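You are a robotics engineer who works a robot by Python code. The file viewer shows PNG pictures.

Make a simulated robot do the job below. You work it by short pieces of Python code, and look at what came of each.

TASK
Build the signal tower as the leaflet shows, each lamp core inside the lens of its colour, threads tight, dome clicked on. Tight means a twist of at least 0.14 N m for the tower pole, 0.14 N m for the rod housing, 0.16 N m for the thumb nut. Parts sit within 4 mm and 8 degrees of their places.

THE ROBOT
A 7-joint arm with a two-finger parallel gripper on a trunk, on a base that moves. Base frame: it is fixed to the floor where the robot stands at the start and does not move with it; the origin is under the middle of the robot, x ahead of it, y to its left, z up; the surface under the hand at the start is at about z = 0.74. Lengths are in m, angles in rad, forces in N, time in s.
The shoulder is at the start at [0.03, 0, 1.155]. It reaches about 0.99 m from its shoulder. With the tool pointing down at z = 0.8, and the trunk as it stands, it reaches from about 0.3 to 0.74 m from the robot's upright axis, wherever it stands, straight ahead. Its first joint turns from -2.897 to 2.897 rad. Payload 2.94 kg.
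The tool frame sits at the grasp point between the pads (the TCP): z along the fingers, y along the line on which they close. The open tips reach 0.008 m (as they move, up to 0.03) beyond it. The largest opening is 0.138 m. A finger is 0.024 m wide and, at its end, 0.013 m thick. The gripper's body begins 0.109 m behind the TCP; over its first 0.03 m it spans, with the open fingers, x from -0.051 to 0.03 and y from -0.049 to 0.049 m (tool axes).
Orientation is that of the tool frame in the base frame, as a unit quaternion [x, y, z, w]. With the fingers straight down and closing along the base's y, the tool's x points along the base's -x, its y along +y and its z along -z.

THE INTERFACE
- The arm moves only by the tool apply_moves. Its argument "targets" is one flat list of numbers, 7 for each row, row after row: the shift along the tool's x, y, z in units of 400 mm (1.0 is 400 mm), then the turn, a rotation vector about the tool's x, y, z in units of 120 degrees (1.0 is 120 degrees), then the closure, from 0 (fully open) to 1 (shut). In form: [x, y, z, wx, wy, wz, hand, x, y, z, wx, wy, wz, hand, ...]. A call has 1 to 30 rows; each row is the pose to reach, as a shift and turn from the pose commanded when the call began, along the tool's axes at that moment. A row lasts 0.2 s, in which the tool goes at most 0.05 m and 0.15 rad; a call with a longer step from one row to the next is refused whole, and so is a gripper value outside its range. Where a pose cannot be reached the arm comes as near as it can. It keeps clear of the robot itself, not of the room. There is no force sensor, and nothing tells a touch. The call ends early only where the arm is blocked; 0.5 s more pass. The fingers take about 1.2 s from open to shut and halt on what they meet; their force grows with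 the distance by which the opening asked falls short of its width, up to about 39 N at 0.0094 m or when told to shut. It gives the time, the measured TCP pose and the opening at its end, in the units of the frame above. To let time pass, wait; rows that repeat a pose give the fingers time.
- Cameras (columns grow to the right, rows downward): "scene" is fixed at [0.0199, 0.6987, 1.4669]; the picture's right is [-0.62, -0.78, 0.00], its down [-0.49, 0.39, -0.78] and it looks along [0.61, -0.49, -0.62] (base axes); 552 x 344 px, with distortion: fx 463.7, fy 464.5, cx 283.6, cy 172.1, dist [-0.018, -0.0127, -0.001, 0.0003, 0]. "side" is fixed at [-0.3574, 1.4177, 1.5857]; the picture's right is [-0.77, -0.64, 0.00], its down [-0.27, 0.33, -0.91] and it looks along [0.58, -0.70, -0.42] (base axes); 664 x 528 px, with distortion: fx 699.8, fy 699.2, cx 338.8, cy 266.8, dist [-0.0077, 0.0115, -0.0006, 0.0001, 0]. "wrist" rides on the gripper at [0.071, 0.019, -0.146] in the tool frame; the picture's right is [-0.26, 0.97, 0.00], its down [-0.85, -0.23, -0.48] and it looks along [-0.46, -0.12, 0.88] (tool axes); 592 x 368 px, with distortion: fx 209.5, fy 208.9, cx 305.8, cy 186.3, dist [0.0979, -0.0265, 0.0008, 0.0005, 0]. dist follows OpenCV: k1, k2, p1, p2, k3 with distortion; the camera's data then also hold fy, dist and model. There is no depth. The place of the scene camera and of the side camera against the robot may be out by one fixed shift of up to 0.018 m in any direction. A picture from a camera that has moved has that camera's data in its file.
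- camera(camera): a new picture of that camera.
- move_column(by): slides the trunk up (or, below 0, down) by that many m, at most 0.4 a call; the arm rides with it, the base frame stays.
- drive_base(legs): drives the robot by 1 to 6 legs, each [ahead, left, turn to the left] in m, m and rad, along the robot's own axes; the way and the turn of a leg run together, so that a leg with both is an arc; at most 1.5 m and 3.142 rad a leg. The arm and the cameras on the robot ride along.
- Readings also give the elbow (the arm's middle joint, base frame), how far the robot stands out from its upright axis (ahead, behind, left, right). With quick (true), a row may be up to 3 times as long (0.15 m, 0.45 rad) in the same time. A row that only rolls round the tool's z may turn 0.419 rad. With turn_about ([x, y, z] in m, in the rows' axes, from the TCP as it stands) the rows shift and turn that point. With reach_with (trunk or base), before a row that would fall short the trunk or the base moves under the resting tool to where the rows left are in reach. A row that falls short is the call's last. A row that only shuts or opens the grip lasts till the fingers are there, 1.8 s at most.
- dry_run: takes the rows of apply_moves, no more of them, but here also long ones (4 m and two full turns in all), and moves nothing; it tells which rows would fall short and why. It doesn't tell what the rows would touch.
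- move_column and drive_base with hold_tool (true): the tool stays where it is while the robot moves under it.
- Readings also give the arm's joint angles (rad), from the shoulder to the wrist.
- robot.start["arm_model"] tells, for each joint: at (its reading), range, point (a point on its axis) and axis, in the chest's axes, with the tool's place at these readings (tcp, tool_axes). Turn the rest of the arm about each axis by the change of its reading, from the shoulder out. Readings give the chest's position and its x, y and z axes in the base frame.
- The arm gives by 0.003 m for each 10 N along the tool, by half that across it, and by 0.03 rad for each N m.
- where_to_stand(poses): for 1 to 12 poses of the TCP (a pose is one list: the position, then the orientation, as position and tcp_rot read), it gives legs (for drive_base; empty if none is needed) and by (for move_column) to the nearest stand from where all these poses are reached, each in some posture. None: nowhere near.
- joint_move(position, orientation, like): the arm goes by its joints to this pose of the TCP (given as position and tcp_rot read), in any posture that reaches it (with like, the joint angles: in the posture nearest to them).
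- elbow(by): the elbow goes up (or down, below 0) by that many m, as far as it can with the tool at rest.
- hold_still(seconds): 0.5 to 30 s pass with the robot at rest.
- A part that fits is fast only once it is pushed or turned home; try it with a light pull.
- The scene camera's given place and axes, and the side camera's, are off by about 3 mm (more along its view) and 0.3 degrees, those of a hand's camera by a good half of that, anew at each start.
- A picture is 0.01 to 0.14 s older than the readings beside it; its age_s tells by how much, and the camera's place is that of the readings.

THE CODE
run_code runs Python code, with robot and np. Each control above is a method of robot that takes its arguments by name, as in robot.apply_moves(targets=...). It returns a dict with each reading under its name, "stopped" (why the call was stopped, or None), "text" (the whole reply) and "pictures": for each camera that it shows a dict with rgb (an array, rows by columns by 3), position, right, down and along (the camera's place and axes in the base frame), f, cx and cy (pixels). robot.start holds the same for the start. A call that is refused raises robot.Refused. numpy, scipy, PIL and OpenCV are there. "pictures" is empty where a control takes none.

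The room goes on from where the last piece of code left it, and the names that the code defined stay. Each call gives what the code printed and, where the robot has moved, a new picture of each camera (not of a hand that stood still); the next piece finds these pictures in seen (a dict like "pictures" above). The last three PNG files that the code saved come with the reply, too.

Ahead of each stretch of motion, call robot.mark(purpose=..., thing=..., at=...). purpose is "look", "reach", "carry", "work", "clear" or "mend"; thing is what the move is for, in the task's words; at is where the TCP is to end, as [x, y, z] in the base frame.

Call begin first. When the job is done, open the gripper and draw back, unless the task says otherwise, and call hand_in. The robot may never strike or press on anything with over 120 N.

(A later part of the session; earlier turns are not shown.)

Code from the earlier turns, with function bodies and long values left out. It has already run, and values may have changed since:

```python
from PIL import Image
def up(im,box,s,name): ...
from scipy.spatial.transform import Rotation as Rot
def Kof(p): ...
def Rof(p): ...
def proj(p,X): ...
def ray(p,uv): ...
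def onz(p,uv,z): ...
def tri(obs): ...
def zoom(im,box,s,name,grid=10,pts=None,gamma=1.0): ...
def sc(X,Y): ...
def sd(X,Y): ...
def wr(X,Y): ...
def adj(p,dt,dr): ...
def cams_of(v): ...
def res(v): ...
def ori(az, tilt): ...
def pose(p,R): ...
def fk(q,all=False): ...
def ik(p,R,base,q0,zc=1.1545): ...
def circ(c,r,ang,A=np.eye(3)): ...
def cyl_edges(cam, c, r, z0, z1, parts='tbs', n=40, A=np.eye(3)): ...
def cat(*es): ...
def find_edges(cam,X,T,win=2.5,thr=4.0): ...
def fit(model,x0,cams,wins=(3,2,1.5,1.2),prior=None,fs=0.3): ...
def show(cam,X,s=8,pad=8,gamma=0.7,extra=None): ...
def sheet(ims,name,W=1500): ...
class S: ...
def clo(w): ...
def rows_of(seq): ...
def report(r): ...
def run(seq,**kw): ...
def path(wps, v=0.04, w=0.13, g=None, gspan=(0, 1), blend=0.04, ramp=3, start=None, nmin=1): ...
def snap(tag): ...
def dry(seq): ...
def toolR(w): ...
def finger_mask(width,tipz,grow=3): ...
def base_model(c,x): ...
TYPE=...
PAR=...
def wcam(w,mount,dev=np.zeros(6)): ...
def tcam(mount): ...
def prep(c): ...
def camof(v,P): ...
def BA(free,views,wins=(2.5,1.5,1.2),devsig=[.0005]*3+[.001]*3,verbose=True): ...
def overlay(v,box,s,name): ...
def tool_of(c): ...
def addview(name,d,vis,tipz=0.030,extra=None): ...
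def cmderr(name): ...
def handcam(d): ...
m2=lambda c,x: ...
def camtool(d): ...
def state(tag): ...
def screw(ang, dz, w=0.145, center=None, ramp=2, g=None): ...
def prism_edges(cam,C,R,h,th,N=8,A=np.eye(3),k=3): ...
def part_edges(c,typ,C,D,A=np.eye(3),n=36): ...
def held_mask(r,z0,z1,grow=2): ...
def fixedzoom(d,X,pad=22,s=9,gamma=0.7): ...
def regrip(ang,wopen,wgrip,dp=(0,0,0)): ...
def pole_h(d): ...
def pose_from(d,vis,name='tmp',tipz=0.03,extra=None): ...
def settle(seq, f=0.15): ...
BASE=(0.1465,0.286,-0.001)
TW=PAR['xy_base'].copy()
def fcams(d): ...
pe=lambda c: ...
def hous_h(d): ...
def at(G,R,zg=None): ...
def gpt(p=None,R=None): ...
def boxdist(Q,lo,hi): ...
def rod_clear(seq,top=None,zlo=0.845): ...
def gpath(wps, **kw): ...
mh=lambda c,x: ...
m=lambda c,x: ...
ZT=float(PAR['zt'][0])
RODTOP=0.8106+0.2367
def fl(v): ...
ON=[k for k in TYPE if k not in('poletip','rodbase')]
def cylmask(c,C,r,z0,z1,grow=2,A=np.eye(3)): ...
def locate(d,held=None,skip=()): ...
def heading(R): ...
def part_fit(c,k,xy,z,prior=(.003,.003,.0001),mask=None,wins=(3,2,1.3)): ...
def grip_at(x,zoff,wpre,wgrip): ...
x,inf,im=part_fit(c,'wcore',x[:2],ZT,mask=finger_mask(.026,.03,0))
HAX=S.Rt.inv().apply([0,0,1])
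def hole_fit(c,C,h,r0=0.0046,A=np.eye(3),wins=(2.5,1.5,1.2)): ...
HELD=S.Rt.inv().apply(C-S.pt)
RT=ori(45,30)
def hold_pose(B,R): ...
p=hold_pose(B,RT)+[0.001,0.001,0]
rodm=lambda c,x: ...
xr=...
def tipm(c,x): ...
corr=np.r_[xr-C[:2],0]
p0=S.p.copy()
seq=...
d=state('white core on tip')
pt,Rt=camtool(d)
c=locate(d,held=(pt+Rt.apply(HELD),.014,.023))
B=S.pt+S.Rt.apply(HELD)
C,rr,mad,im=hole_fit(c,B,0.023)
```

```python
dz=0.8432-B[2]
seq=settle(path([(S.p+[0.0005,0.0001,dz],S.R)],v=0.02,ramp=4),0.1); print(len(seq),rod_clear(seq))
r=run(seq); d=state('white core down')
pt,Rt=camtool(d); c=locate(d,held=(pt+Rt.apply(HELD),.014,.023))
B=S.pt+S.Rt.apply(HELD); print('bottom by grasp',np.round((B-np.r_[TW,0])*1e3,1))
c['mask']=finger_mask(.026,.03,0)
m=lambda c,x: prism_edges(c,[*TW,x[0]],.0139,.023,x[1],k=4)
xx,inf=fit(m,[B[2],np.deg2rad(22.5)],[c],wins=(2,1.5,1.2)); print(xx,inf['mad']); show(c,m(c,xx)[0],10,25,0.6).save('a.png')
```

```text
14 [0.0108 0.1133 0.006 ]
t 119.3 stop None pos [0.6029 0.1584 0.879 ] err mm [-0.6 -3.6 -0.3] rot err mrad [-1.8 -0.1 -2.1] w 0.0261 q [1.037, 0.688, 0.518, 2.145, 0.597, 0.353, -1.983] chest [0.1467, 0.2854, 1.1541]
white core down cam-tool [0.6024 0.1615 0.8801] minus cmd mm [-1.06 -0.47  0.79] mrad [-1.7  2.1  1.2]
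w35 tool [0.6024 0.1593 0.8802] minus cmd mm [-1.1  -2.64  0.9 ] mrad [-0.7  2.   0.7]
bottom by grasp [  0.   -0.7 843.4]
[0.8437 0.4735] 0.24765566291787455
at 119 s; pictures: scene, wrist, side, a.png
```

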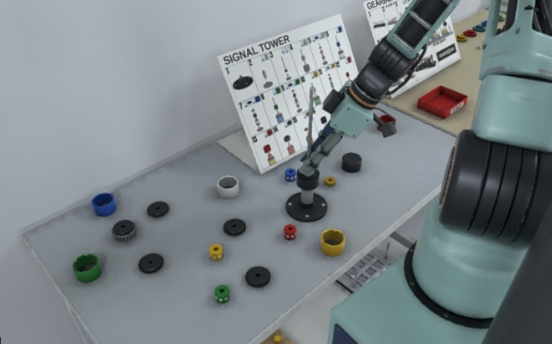

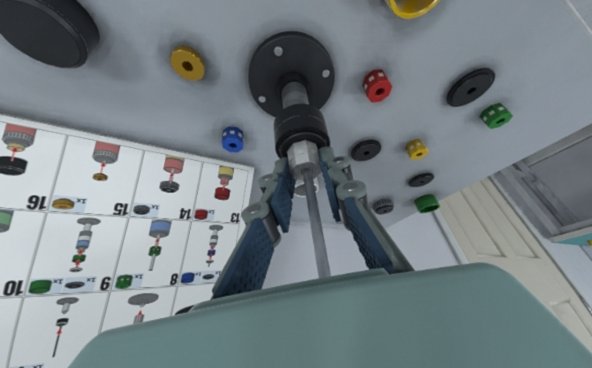

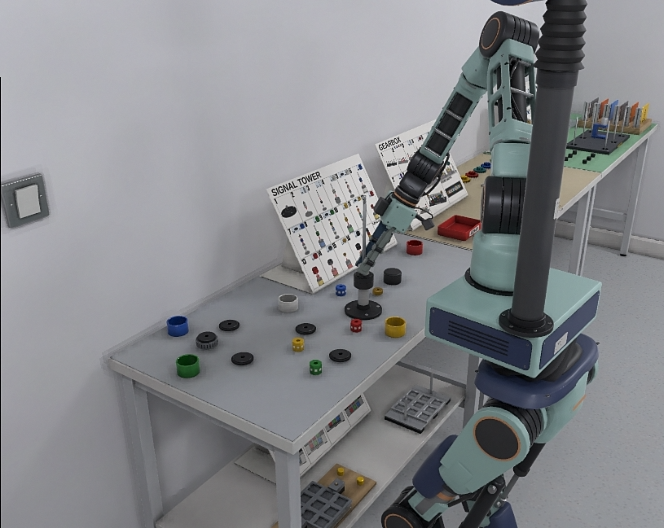

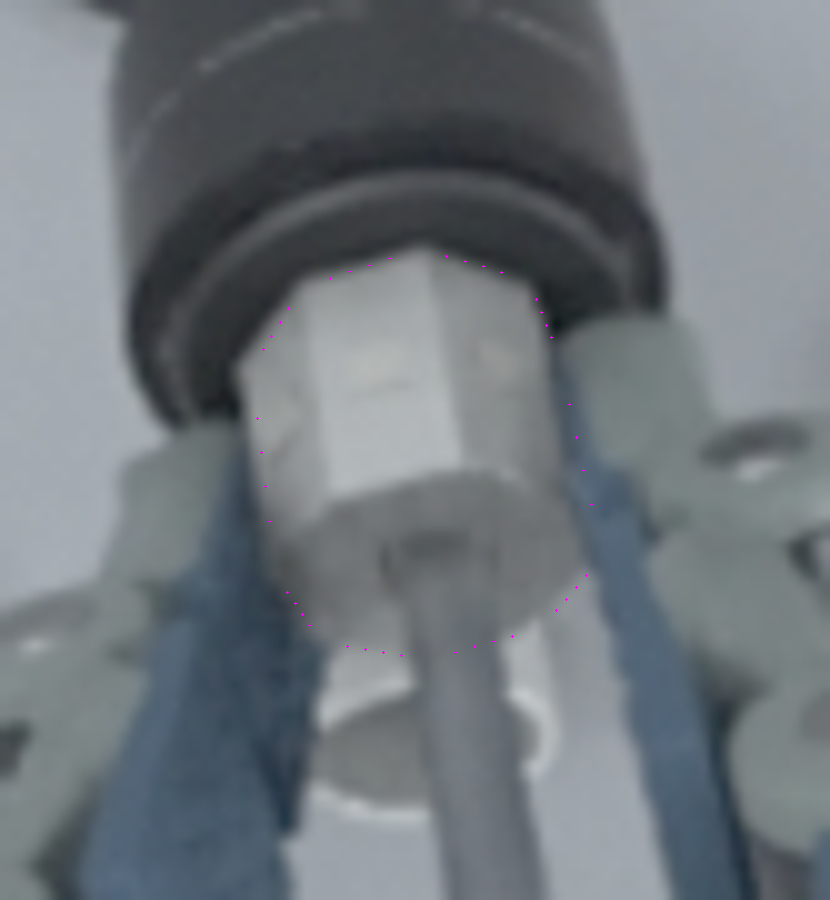

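```python
SZ=dict(lens=(.0246,.0302),core=(.014,.023),disc=(.025,.0095),buz=(.025,.025),dome=(.025,.0285),nut=(.014,.014),base=(.048,.01))
def cloud(xy,r,z0,z1,n=20):
    a=np.linspace(0,2*np.pi,n,endpoint=False); return np.vstack([np.c_[xy[0]+r*np.cos(a),xy[1]+r*np.sin(a),z+0*a] for z in np.linspace(z0,z1,max(2,int((z1-z0)/0.006)))])
LF=np.array([[0.770,0.176,0.738],[0.791,-0.249,0.738],[0.941,-0.238,1.0],[0.913,0.189,1.003]])
uu,vv=np.meshgrid(np.linspace(0,1,30),np.linspace(0,1,22)); uu=uu.ravel()[:,None];vv=vv.ravel()[:,None]
LFP=(LF[0]*(1-uu)+LF[1]*uu)*(1-vv)+(LF[3]*(1-uu)+LF[2]*uu)*vv
yy,zz=np.meshgrid(np.linspace(0.2,0.8,30),np.linspace(0.74,1.3,28)); WALL=np.c_[0.926+(0.708-yy.ravel())*0.087,yy.ravel(),zz.ravel()]
def segd(X,a,b):
    t=np.clip((X-a)@(b-a)/((b-a)@(b-a)),0,1); return np.linalg.norm(X-a-t[:,None]*(b-a),axis=1)
def clear(seq,skip=(),held=None,start=None):
    O=dict(rod=cloud(TW,.004,S.top,RODTOP,6),tower=np.vstack([cloud(TW,.025,.811,S.top),cloud(TW,.015,.748,.81)]+([cloud(TW,.014,S.top,S.top+.023)] if getattr(S,'core',0) else [])),leaflet=LFP,wall=WALL,
      parts=np.vstack([cloud(PAR['xy_'+k],SZ[TYPE[k]][0],ZT,ZT+SZ[TYPE[k]][1]) for k in ON if k not in skip]))
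    st=(S.p,S.R,S.g) if start is None else start; res={}
    full=[st]
    for a,b in zip([st]+seq[:-1],seq):
        for t in(.33,.67,1): full.append((a[0]*(1-t)+np.array(b[0])*t,Rot.from_rotvec(t*(b[1]*a[1].inv()).as_rotvec())*a[1],a[2]*(1-t)+b[2]*t))
    sh=np.array([BASE[0],BASE[1],1.1545])
    for i,(p,R,g) in enumerate(full):
        h=0.069*(1-g) if held is None else max(0.069*(1-g),held[0]-.001)
        wr=p+R.apply([0,0,-.272]); s0=sh+0.03*np.r_[(wr-sh)[:2]/np.linalg.norm((wr-sh)[:2]),0]; e=wr-s0; Ld=np.linalg.norm(e); e/=Ld
        upv=np.array([0,0,1.])-e[2]*e; upv/=np.linalg.norm(upv); hh=np.sqrt(max(.357**2-Ld**2/4,0))
        for k,X in O.items():
            Q=R.inv().apply(X-p); Qa=Q.copy();Qa[:,1]=np.abs(Qa[:,1])
            dd=dict(body=boxdist(Q,[-.051,-.055,-.18],[.03,.055,-.109]).min(),cam=np.linalg.norm(Q-[.075,.02,-.153],axis=1).min()-.03,
              wrist=segd(Q,np.array([0,0,-.2]),np.array([0,0,-.272])).min()-.058,
              fing=min(boxdist(Qa,[-.012,h,-.003],[.012,h+.016,.031]).min(),boxdist(Qa,[-.015,h,-.06],[.015,h+.027,0]).min(),boxdist(Qa,[-.015,.008,-.109],[.015,max(h+.027,.045),-.06]).min()))
            if k in('rod','leaflet'): dd['fore']=min(segd(X,wr,s0+e*Ld/2+hh*Rot.from_rotvec(e*sw).apply(upv)).min() for sw in(-.7,0,.7))-.055
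            if held is not None:
                B=p+R.apply(HELD); rr=np.linalg.norm((X-B)[:,:2],axis=1); zz=X[:,2]-B[2]
                dd['held']=np.hypot(np.maximum(rr-held[0],0),np.maximum(np.maximum(-zz,zz-held[1]),0)).min()
            for n,v in dd.items():
                if v<res.get((k,n),(9,))[0]: res[(k,n)]=(v,i/3)
    print('rows',len(seq),'clear mm:',[(k,n,round(v*1e3,1),round(i,1)) for (k,n),(v,i) in sorted(res.items(),key=lambda a:a[1][0]) if v<0.035])
def hv(az): return np.array([np.cos(np.deg2rad(az)),np.sin(np.deg2rad(az)),0]),np.array([-np.sin(np.deg2rad(az)),np.cos(np.deg2rad(az)),0])
S.core=1
k='wlens'; R=ori(-12,30); G=np.r_[PAR['xy_'+k]+[0.0012,0.001],ZT+0.0255]
st=(S.p,S.R,clo(0.045)); G0=gpt(); f,l=hv(45)
seq=[st]+settle(gpath([(G0-0.055*f+[0,0,0.005],ori(40,30)),(np.array([0.535,0.235,0.87]),ori(15,30)),(np.array([0.62,0.30,0.85]),ori(-5,30)),(G+[-0.008,0.002,0.055],R),(G,R)],start=st,v=0.04,g=clo(0.07),gspan=(0.3,0.7),blend=0.03),0.1)
clear(seq,skip=[k]); dry(seq)
```

```text
rows 16 clear mm: [('tower', 'fing', np.float64(0.0), 0.0), ('rod', 'fing', np.float64(6.4), 0.0), ('rod', 'body', np.float64(11.3), 0.0)]
would fall short: row 6, 7, 8 (row 6: joint 4 at its end (1 is at the shoulder); short by 0.01 m and 0.035 rad; another posture of the arm reaches the last pose; with reach_with the robot looks for a place from which the rows are in reach)
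at 119 s; pictures: scene, wrist, side
```

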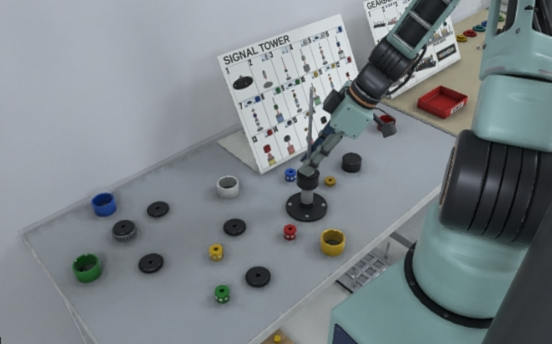

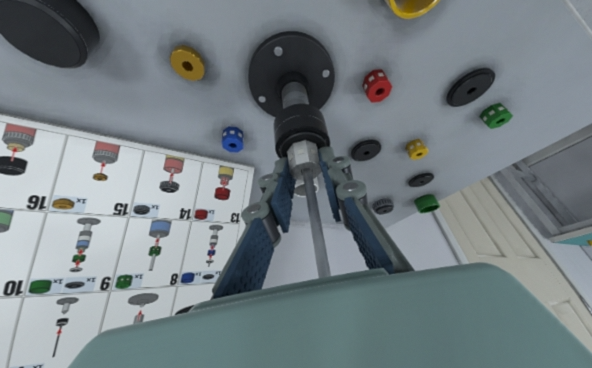

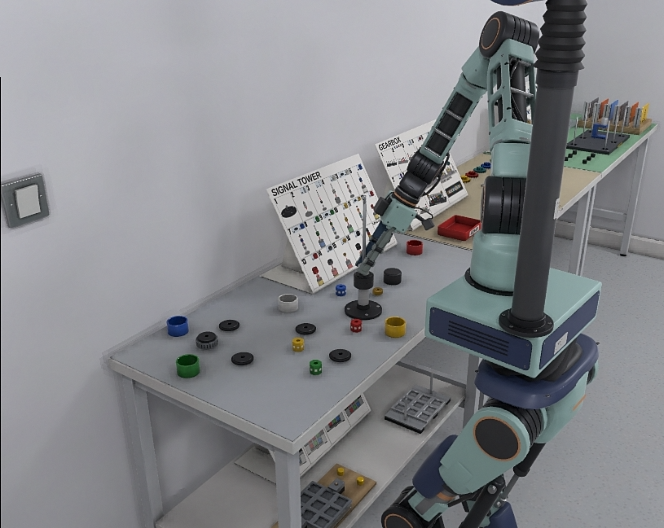

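```python
def rnd(seq): return seq
k='wlens'; R=ori(-42,30); G=np.r_[PAR['xy_'+k]+[0.0008,0.0008],ZT+0.0255]
seq=[st]+settle(gpath([(G0-0.06*f+[0,0,0.005],ori(42,26)),(np.array([0.505,0.185,0.87]),ori(20,8)),(np.array([0.56,0.275,0.865]),ori(-10,5)),(np.array([0.68,0.295,0.84]),ori(-35,18)),(G+[-0.008,0.006,0.05],R),(G,R)],start=st,v=0.042,g=clo(0.07),gspan=(0.3,0.7),blend=0.03),0.1)
clear(seq,skip=[k]); dry(seq)
```

```text
rows 20 clear mm: [('tower', 'fing', np.float64(0.0), 0.0), ('rod', 'fing', np.float64(6.4), 0.0), ('rod', 'body', np.float64(11.3), 0.0)]
every row is in reach
at 119 s; pictures: scene, wrist, side
```

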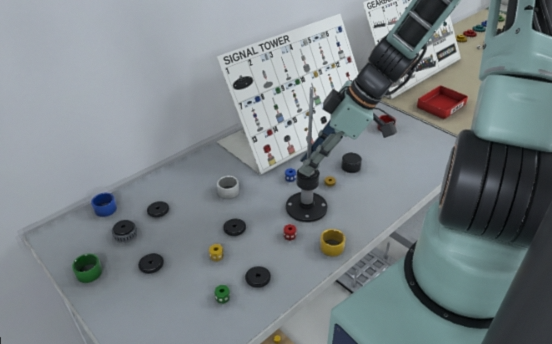

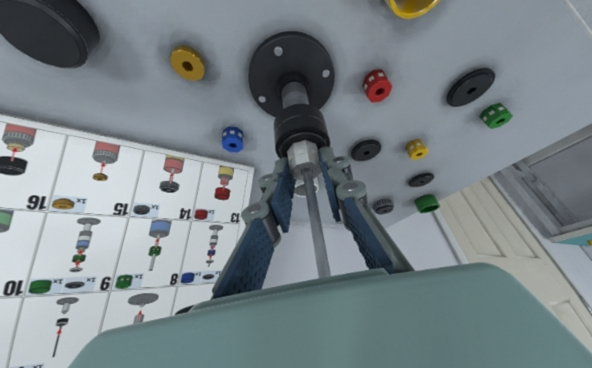

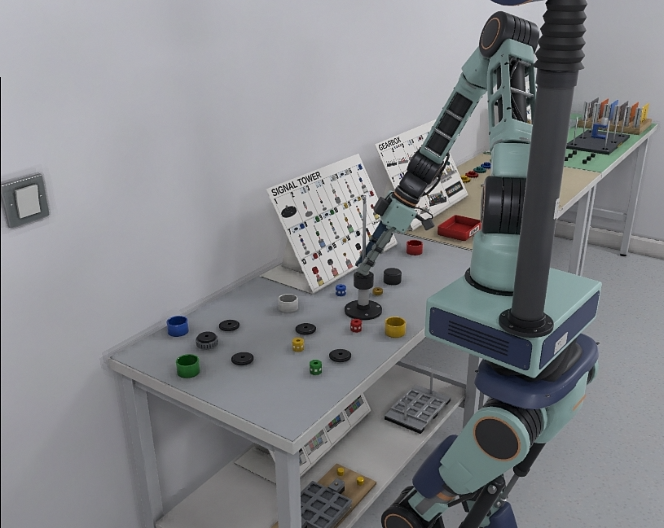

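```python
def release(thing,wopen,back=0.055,up=0.005):
    f=heading(S.R)[0]; p=S.p-back*f+[0,0,up]
    robot.mark(purpose='clear',thing=thing,at=fl(p))
    st=(S.p,S.R,clo(wopen)); return run([st]+path([(p,S.R)],start=st,v=0.03,ramp=2))
r=release('white lamp core',0.045); d=state('white core released'); dW=d
seq=settle(gpath([(np.array([0.505,0.18,0.87]),ori(22,9)),(np.array([0.56,0.275,0.865]),ori(-10,5)),(np.array([0.68,0.295,0.84]),ori(-35,18)),(G+[-0.008,0.006,0.05],R),(G,R)],v=0.042,g=clo(0.07),gspan=(0.2,0.7),blend=0.03),0.1)
clear(seq,skip=[k]); dry(seq)
zoom(d['wrist']['rgb'],(250,110,370,250),7,'a.png',10,gamma=0.7)
```

```text
t 121.0 stop None pos [0.5638 0.1198 0.8859] err mm [-0.8 -3.3  1.6] rot err mrad [-1.8 -0.1 -2.1] w 0.045 q [1.171, 0.658, 0.511, 2.171, 0.557, 0.421, -2.061] chest [0.1468, 0.2855, 1.1541]
white core released cam-tool [0.5648 0.1223 0.8854] minus cmd mm [ 0.25 -0.83  1.17] mrad [-1.4  2.5  0.4]
rows 19 clear mm: [('tower', 'fing', np.float64(22.6), 2.0), ('rod', 'body', np.float64(31.1), 7.7), ('rod', 'fing', np.float64(34.4), 1.7)]
every row is in reach
at 121 s; pictures: scene, wrist, side, a.png
```

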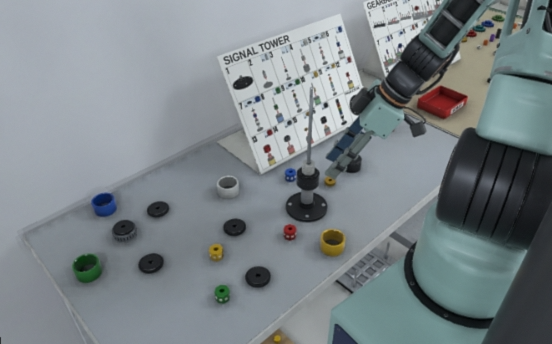

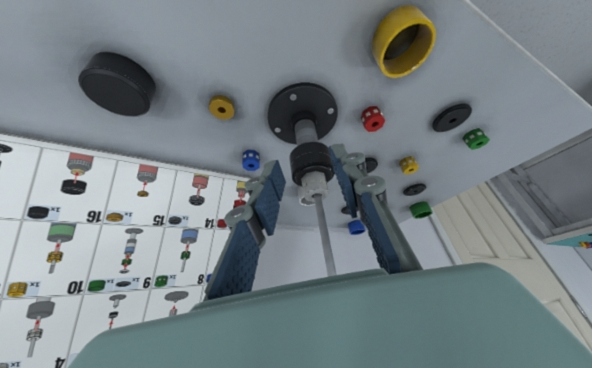

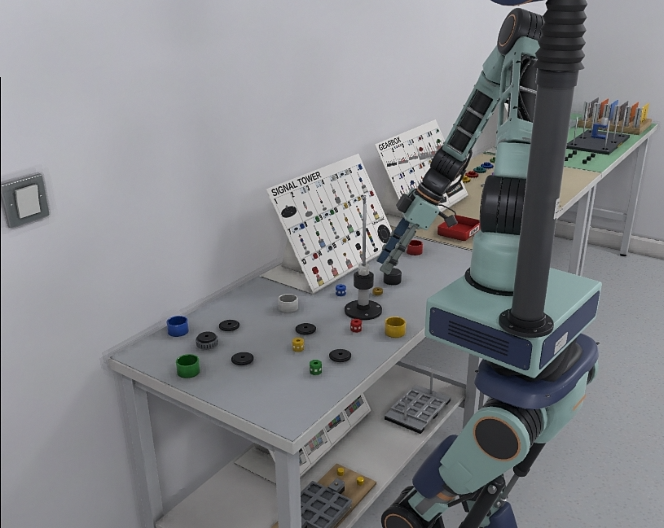

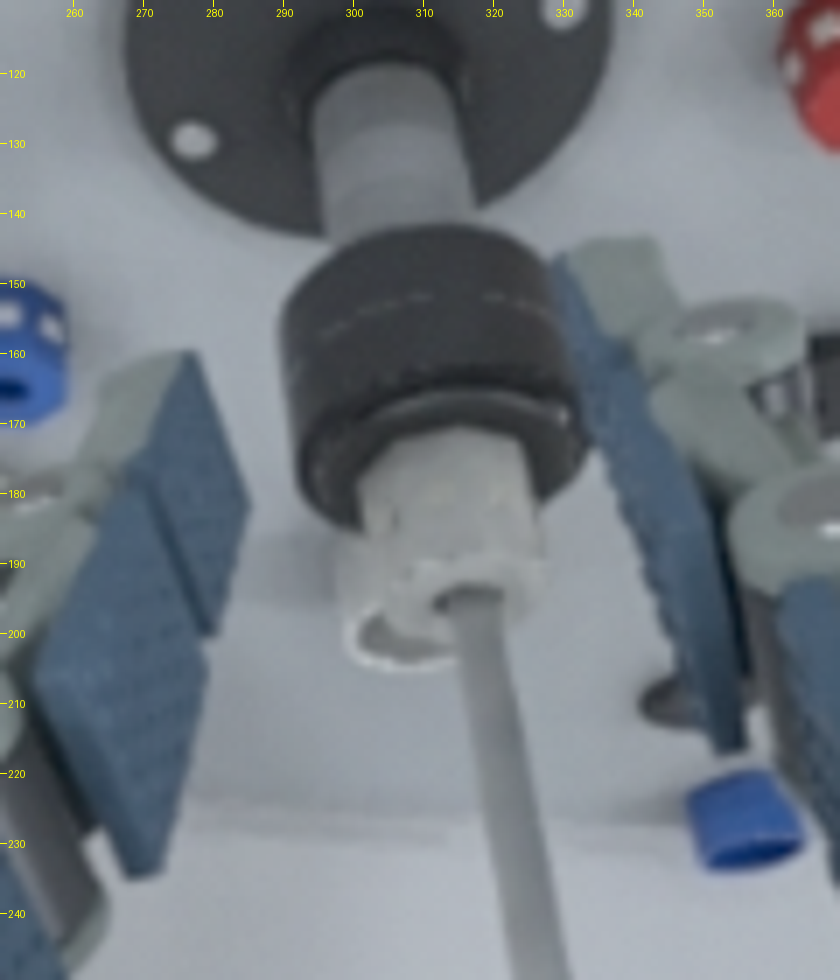

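```python
robot.mark(purpose='reach',thing='white lens',at=fl(at(G,R)))
r=run(seq); d=state('at white lens'); c=locate(d)
def look_part(c,k,w):
    x,inf,im=part_fit(c,k,PAR['xy_'+k],ZT,mask=finger_mask(w,.03,1)); print('vs map mm',np.round((x[:2]-PAR['xy_'+k])*1e3,1),round(inf['mad'],2))
    print('part - G (fwd,left,up) mm',np.round(heading(S.Rt)@(x-gpt(S.pt,S.Rt))*1e3,1)); im.save('b.png'); return x
x=look_part(c,k,0.07)
```

```text
t 125.1 stop None pos [0.7588 0.2803 0.7772] err mm [ 0.6 -1.7  1.1] rot err mrad [-0.4 -1.  -2.1] w 0.0697 q [-0.679, 1.143, -0.653, 1.751, 0.766, 0.155, 0.424] chest [0.1467, 0.2854, 1.1541]
at white lens cam-tool [0.7609 0.2811 0.7763] minus cmd mm [ 2.67 -0.88  0.24] mrad [-0.5  1.8  0. ]
w36 tool [0.7587 0.2816 0.7768] minus cmd mm [ 0.48 -0.4   0.69] mrad [ 1.1  0.4 -1.6]
vs map mm [ 0.7 -0.6] 0.23
part - G (fwd,left,up) mm [  0.2  -1.1 -27.1]
at 125 s; pictures: scene, wrist, side, b.png
```

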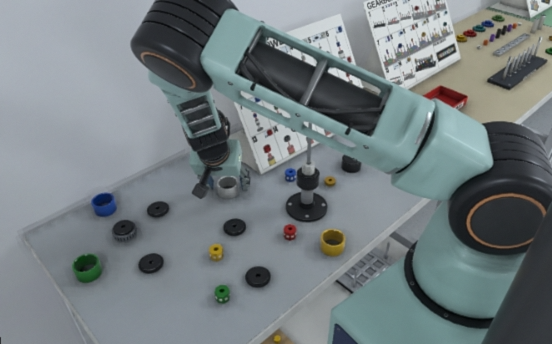

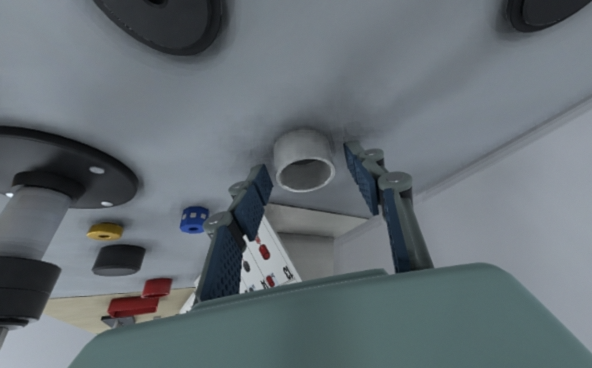

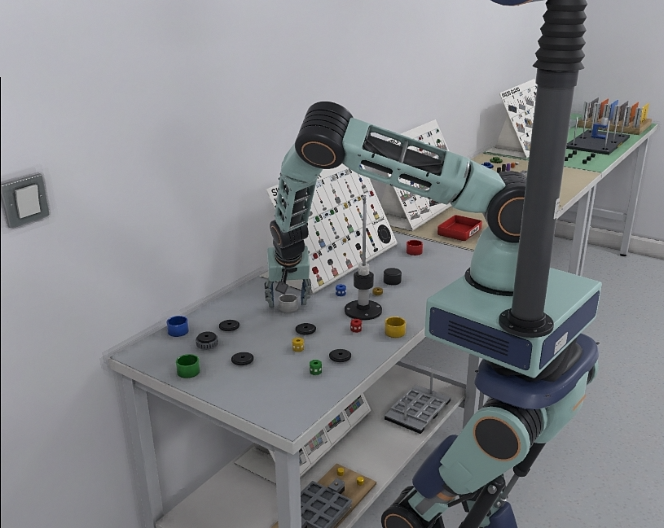

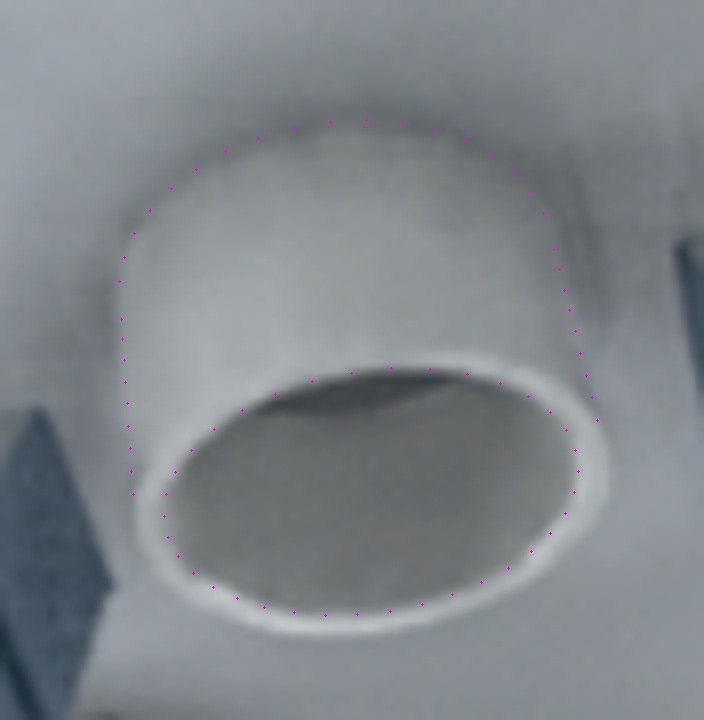

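```python
def took(k,x,w):
    global HELD,HAX
    d=state(k+' gripped'); sz=SZ[TYPE[k]]
    c=locate(d,held=(np.r_[x[:2],ZT],sz[0],sz[1]),skip=[k])
    if TYPE[k]=='lens': C,rr,mad,im=hole_fit(c,np.r_[x[:2],ZT],0.0300,0.0216)
    elif TYPE[k]=='dome':
        C,inf,im=part_fit(c,k,x[:2],ZT,mask=finger_mask(w,.03,1)); rr=0;mad=inf['mad']
    else: C,rr,mad,im=hole_fit(c,np.r_[x[:2],ZT],dict(core=.023,disc=.0095,buz=.025,nut=.0138)[TYPE[k]])
    im.save('b.png'); print('part - G (fwd,left,up) mm',np.round(heading(S.Rt)@(C-gpt(S.pt,S.Rt))*1e3,1),'r',round(rr,4),round(mad,2))
    HELD=S.Rt.inv().apply(C-S.pt); HAX=S.Rt.inv().apply([0,0,1]); ON.remove(k); return d
r=run([(S.p,S.R,clo(0.045))]); d=took(k,x,0.049)
RT=ori(-70,30); f,l=hv(-70)
B=np.r_[TW,RODTOP+0.012]; p=hold_pose(B,RT); pe=hold_pose([*TW,0.8403+0.030],RT)
seq=settle(path([(S.p+[-0.003,0.003,0.06],S.R),(p+[0.035,0.085,0.008],ori(-65,30)),(p+[0,0,0.008],RT),(p-[0,0,0.04],RT),(pe,RT)],v=0.042,blend=0.025),0.1)
clear(seq,held=(.0246,.03)); dry(seq)
print(np.round([np.r_[np.linalg.norm((q+R.apply(HELD))[:2]-TW),(q+R.apply(HELD))[2]-RODTOP] for q,R,g in seq],3).T)
```

```text
t 125.9 stop None pos [0.7588 0.2804 0.7773] err mm [ 0.6 -1.6  1.2] rot err mrad [-0.4 -1.  -2.1] w 0.0499 q [-0.677, 1.141, -0.651, 1.751, 0.766, 0.154, 0.422] chest [0.1467, 0.2854, 1.1541]
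wlens gripped cam-tool [0.7609 0.2811 0.7764] minus cmd mm [ 2.74 -0.92  0.35] mrad [-0.1  1.3  0.3]
w37 tool [0.7585 0.282  0.7766] minus cmd mm [0.35 0.06 0.48] mrad [ 1.5  1.9 -1.1]
part - G (fwd,left,up) mm [ -0.8   0.1 -26. ] r 0.0212 0.21
rows 18 clear mm: [('rod', 'held', np.float64(0.0), 12.0), ('tower', 'held', np.float64(3.8), 18.0), ('rod', 'body', np.float64(13.2), 16.7), ('tower', 'fing', np.float64(13.9), 18.0), ('rod', 'fing', np.float64(17.1), 11.7)]
every row is in reach
[[ 0.193  0.192  0.183  0.167  0.152  0.137  0.123  0.11   0.097  0.064  0.022  0.     0.     0.     0.     0.     0.     0.   ]
 [-0.296 -0.268 -0.228 -0.19  -0.152 -0.113 -0.075 -0.037  0.001  0.02   0.02  -0.01  -0.051 -0.093 -0.135 -0.163 -0.176 -0.177]]
at 126 s; pictures: scene, wrist, side, b.png
```

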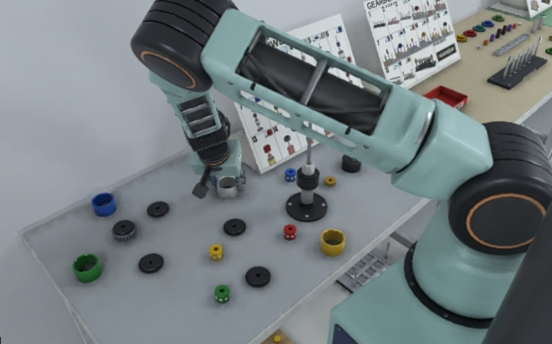

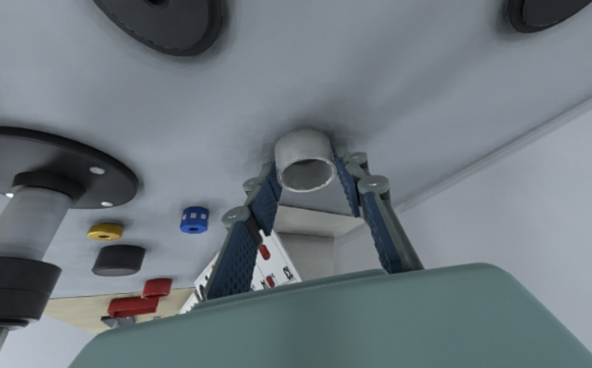

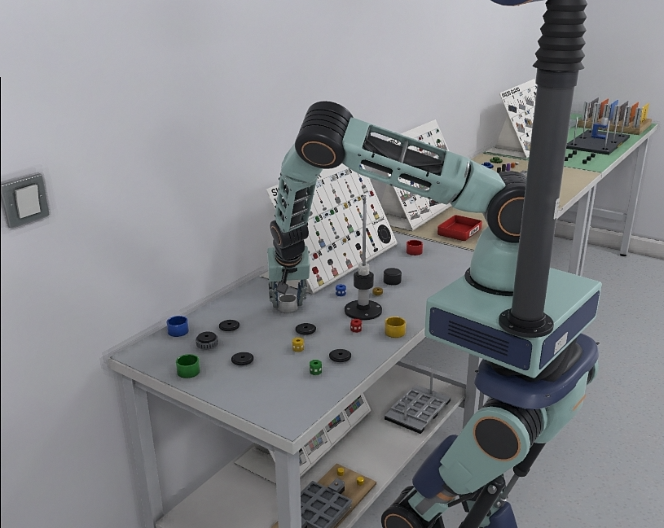

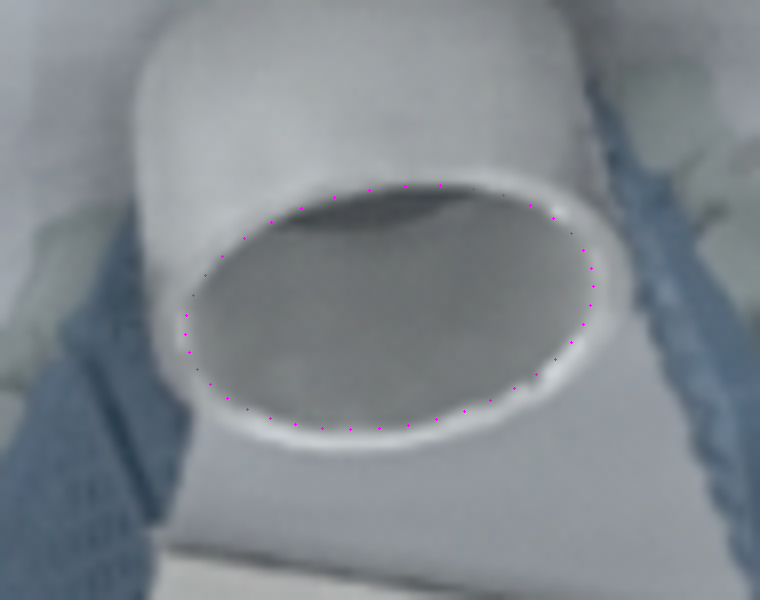

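```python
robot.mark(purpose='carry',thing='white lens',at=fl(hold_pose([*TW,0.8403],RT)))
p=hold_pose([*TW,RODTOP+0.016],RT); pe=hold_pose([*TW,0.8403+0.008],RT)
s1=path([(S.p+[-0.003,0.003,0.06],S.R),(p+[0.03,0.075,0.008],ori(-65,30)),(p,RT)],v=0.044,blend=0.03,ramp=3)
s2=settle(path([(pe,RT)],start=s1[-1],v=0.03,ramp=3),0.1); seq=s1+s2
clear(seq,held=(.025,.03))
print(np.round([np.r_[np.linalg.norm((q+R.apply(HELD))[:2]-TW),(q+R.apply(HELD))[2]-RODTOP] for q,R,g in seq],3).T)
r=run(seq); d=state('white lens over seat')
def held_now(d,typ):
    sz=SZ[typ]; pt,Rt=camtool(d); c=locate(d,held=(pt+Rt.apply(HELD),sz[0],sz[1])); B=S.pt+S.Rt.apply(HELD)
    print('bottom by grasp',np.round((B-np.r_[TW,0])*1e3,1),'tilt mrad',np.round(S.Rt.apply(HAX)[:2]*1e3,1))
    if typ=='lens': C,rr,mad,im=hole_fit(c,B,0.030,0.0214)
    elif typ=='dome': return c,B,B
    else: C,rr,mad,im=hole_fit(c,B,dict(core=.023,disc=.0095,buz=.025,nut=.0138)[typ])
    print('by hole',np.round((C-np.r_[TW,0])*1e3,1),round(rr,4),round(mad,2)); im.save('b.png'); return c,B,C
c,B,C=held_now(d,'lens')
c['mask']=finger_mask(.05,.03,1)
m=lambda c,x: cyl_edges(c,[x[0],x[1],0.8112],.0249,0,0.029,'bs',60)
xh,inf=fit(m,TW,[c],wins=(2,1.5,1.2),prior=[.002,.002]); print('housing here',np.round((xh-TW)*1e3,2),inf['mad'])
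show(c,np.vstack([m(c,xh)[0],cyl_edges(c,C,.025,0,.03,'tbs')[0]]),9,10,0.7).save('a.png')
```

```text
rows 23 clear mm: [('rod', 'held', np.float64(0.0), 13.7), ('tower', 'held', np.float64(0.0), 20.7), ('tower', 'fing', np.float64(9.9), 21.0), ('rod', 'body', np.float64(13.2), 20.3), ('rod', 'fing', np.float64(20.2), 14.7)]
[[ 0.193  0.192  0.181  0.164  0.147  0.13   0.114  0.099  0.083  0.043  0.014  0.     0.     0.     0.     0.     0.     0.     0.     0.     0.
   0.     0.   ]
 [-0.296 -0.267 -0.225 -0.186 -0.147 -0.107 -0.068 -0.029  0.01   0.02   0.017  0.016  0.007 -0.011 -0.038 -0.065 -0.092 -0.118 -0.145 -0.172 -0.19
  -0.198 -0.199]]
t 130.7 stop None pos [0.602  0.1688 0.8867] err mm [-2.4 -2.5 -0.6] rot err mrad [ 0.1  4.5 -3.1] w 0.0499 q [-0.864, 0.892, -0.988, 2.208, 0.756, 0.29, 0.644] chest [0.1467, 0.2854, 1.1547]
white lens over seat cam-tool [0.6033 0.1696 0.8871] minus cmd mm [-1.11 -1.7  -0.19] mrad [ 0.2  5.2 -1.3]
w38 tool [0.6025 0.1712 0.887 ] minus cmd mm [-1.84 -0.04 -0.21] mrad [0.6 4.4 0.8]
bottom by grasp [ -2.   -0.  848.1] tilt mrad [3.5 1.6]
by hole [ -2.2  -0.6 848.1] 0.0216 0.25
housing here [ 0.04 -0.28] 0.18096943554911324
at 131 s; pictures: scene, wrist, side, b.png, a.png
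```

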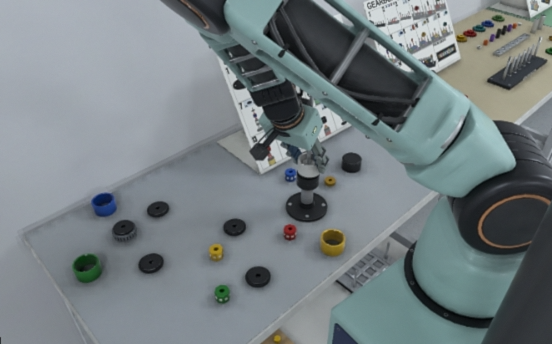

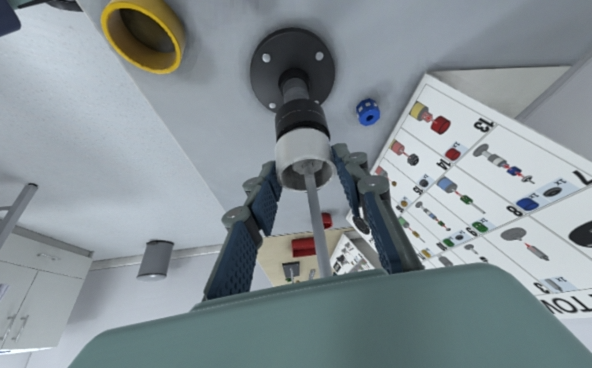

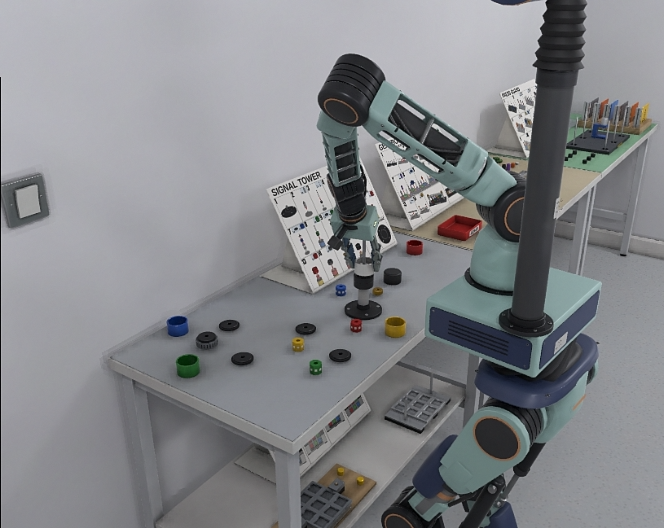

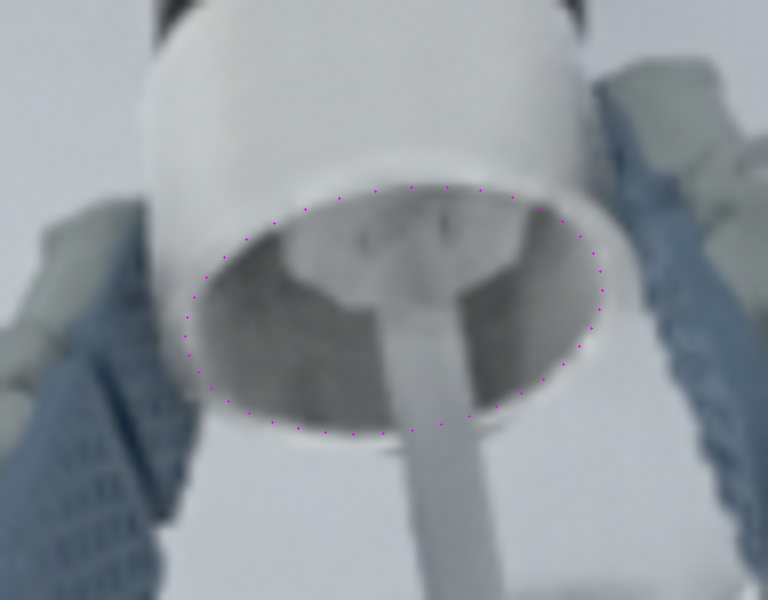

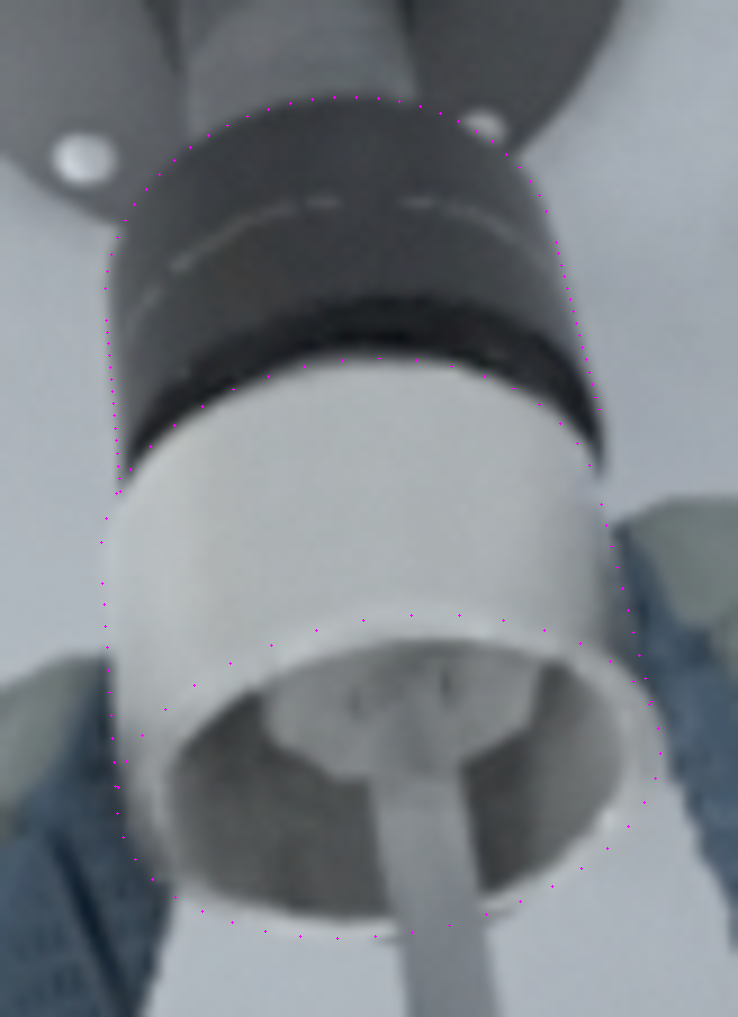

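```python
def set_down(corr,dz,n=None):
    p0=S.p.copy(); corr=np.r_[corr[:2],0]
    fr=[0.15,0.45,0.75,0.95,1.0]
    return run([(p0+corr*(1 if i else 0.9)+[0,0,dz*f],S.R,S.g) for i,f in enumerate(fr)])
r=set_down(xh-(B[:2]+C[:2])/2,0.8403-0.001-B[2]); d=state('white lens seated'); c,B,C=held_now(d,'lens')
c['mask']=finger_mask(.05,.03,1)
show(c,np.vstack([m(c,xh)[0],cyl_edges(c,[*xh,.8403],.025,0,.03,'tbs')[0]]),9,10,0.7).save('a.png')
```

```text
t 131.8 stop None pos [0.6045 0.1676 0.881 ] err mm [-2.  -3.7  2.5] rot err mrad [ 4.4  3.9 -2.5] w 0.0499 q [-0.843, 0.904, -0.963, 2.194, 0.764, 0.279, 0.644] chest [0.1463, 0.2842, 1.1551]
white lens seated cam-tool [0.6059 0.1696 0.8798] minus cmd mm [-0.61 -1.72  1.28] mrad [ 2.1  3.4 -0.8]
w39 tool [0.605  0.1706 0.8805] minus cmd mm [-1.48 -0.71  1.98] mrad [2.9 3.2 0.5]
bottom by grasp [  0.5  -0.6 841.5] tilt mrad [ 2.2 -0.7]
by hole [  1.1  -1.3 841.5] 0.0209 0.13
at 132 s; pictures: scene, wrist, side, b.png, a.png
```

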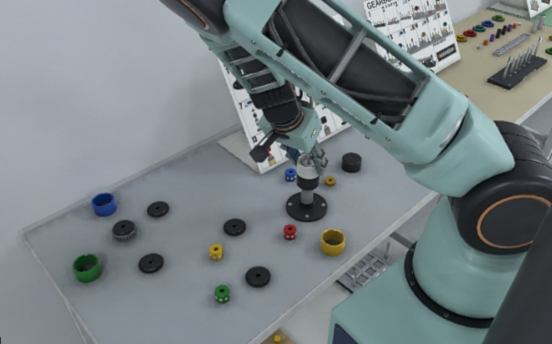

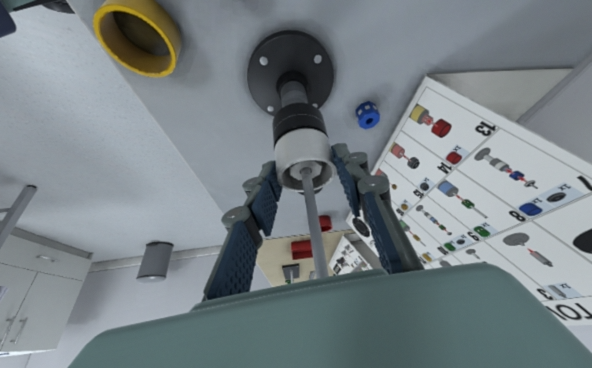

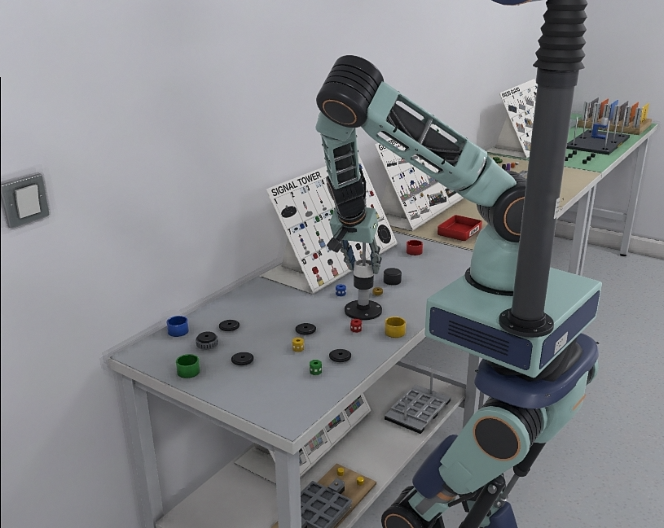

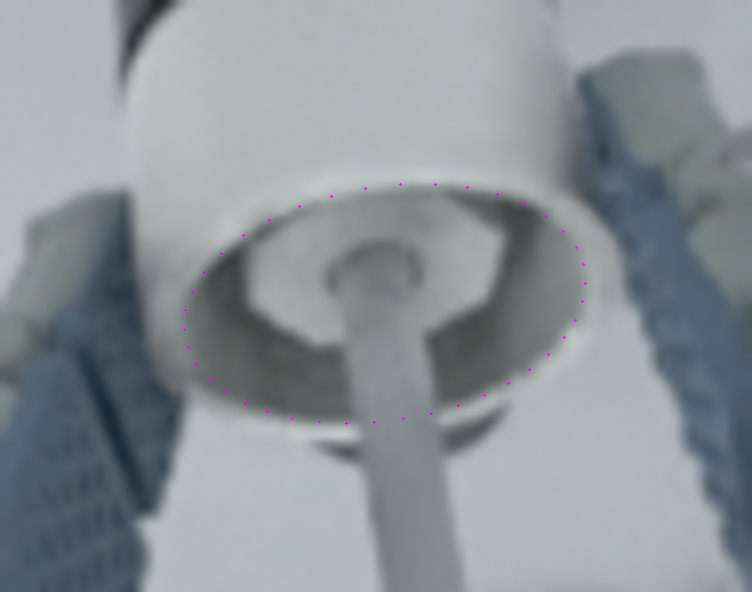

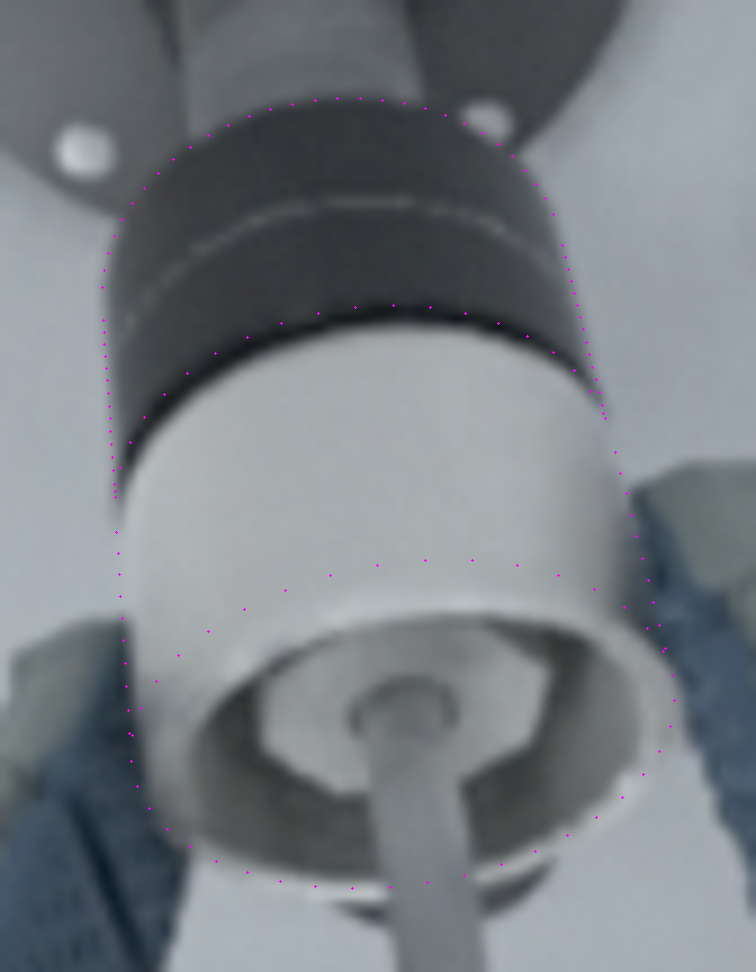

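```python
def lens_pose(c,C0,z0,Hd,mask,r_in=0.0214,pz=0.003):
    c=dict(c); c['mask']=mask
    def m(c,x):
        A=Rot.from_rotvec(Hd[0]*x[3]+Hd[1]*x[4]).as_matrix(); C=np.r_[C0[:2],z0]+x[0]*Hd[0]+x[1]*Hd[1]+[0,0,x[2]]
        return cat(cyl_edges(c,C,.025,0,.03,'bs',60,A),cyl_edges(c,C,r_in,0,.03,'t',60,A))
    x,inf=fit(m,[0,0,0,0,0],[c],wins=(3,2,1.5,1.2),prior=[.002,.002,pz,.1,.1]); return x,inf,show(c,m(c,x)[0],9,12,0.7)
Hd=heading(S.R); msk=finger_mask(.05,.03,0)|cylmask(c,[*TW,0],.005,.866,.92,1)
ims=[]
for nm,z0 in (('w38',.848),('w39',.8415)):
    cc=camof(nm,PAR); x5,inf,im=lens_pose(cc,xh if nm=='w39' else xh+[-0.002,0],z0,Hd,finger_mask(.05,.03,0)|cylmask(cc,[*TW,0],.005,.866,.92,1)); ims.append(im)
    print(nm,np.round(x5*1e3,1),inf['mad'],np.round(inf['sd']*1e3,1))
sheet(ims,'a.png')
```

```text
w38 [  1.3  -0.3  -0.3 -12.8 -16.3] 0.11717338248727399 [0.3 0.1 0.2 4.4 3.6]
w39 [  2.3  -0.   -0.9 -11.7  12.2] 0.11623311732179775 [0.3 0.1 0.2 4.3 3.7]
at 132 s; pictures: a.png
```

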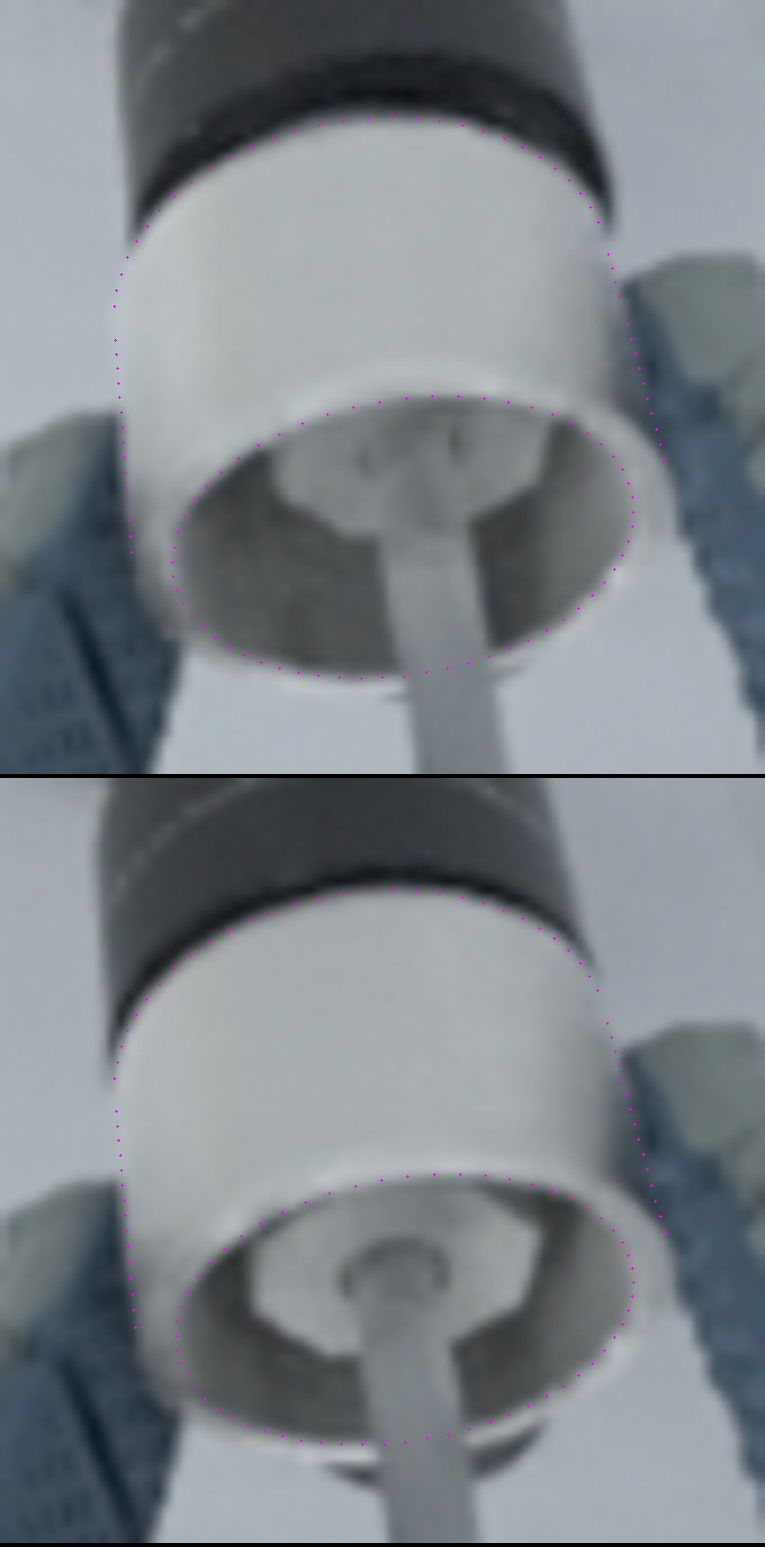

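```python
p0=S.p.copy()
r=run([(p0-0.001*Hd[0],S.R,S.g),(p0-0.0016*Hd[0]+[0,0,-0.0003],S.R,S.g),(p0-0.0016*Hd[0]+[0,0,-0.0004],S.R,S.g)]); d=state('white lens eased'); c,B,C=held_now(d,'lens')
x5,inf,im=lens_pose(c,xh,B[2],Hd,finger_mask(.05,.03,0)|cylmask(c,[*TW,0],.005,.866,.92,1)); print(np.round(x5*1e3,1),inf['mad'])
show(c,np.vstack([m(c,xh)[0],cyl_edges(c,[*xh,.8403],.025,0,.03,'tbs')[0]]),9,10,0.7).save('a.png')
```

```text
t 132.5 stop None pos [0.6044 0.168  0.8809] err mm [-1.6 -4.8  2.8] rot err mrad [-5.2  1.2 -1. ] w 0.0499 q [-0.85, 0.909, -0.967, 2.196, 0.764, 0.278, 0.648] chest [0.1465, 0.2841, 1.1549]
white lens eased cam-tool [0.6069 0.1699 0.8806] minus cmd mm [ 0.95 -2.91  2.48] mrad [-2.   1.8 -1.1]
w40 tool [0.605  0.171  0.8803] minus cmd mm [-0.96 -1.79  2.24] mrad [-2.4  1.7  0.1]
bottom by grasp [  0.6  -0.4 841.4] tilt mrad [0.7 4.6]
by hole [  1.1  -1.  841.4] 0.0208 0.15
[  2.1   0.1  -0.9 -10.2  15.8] 0.11868047037325416
at 133 s; pictures: scene, wrist, side, b.png, a.png
```

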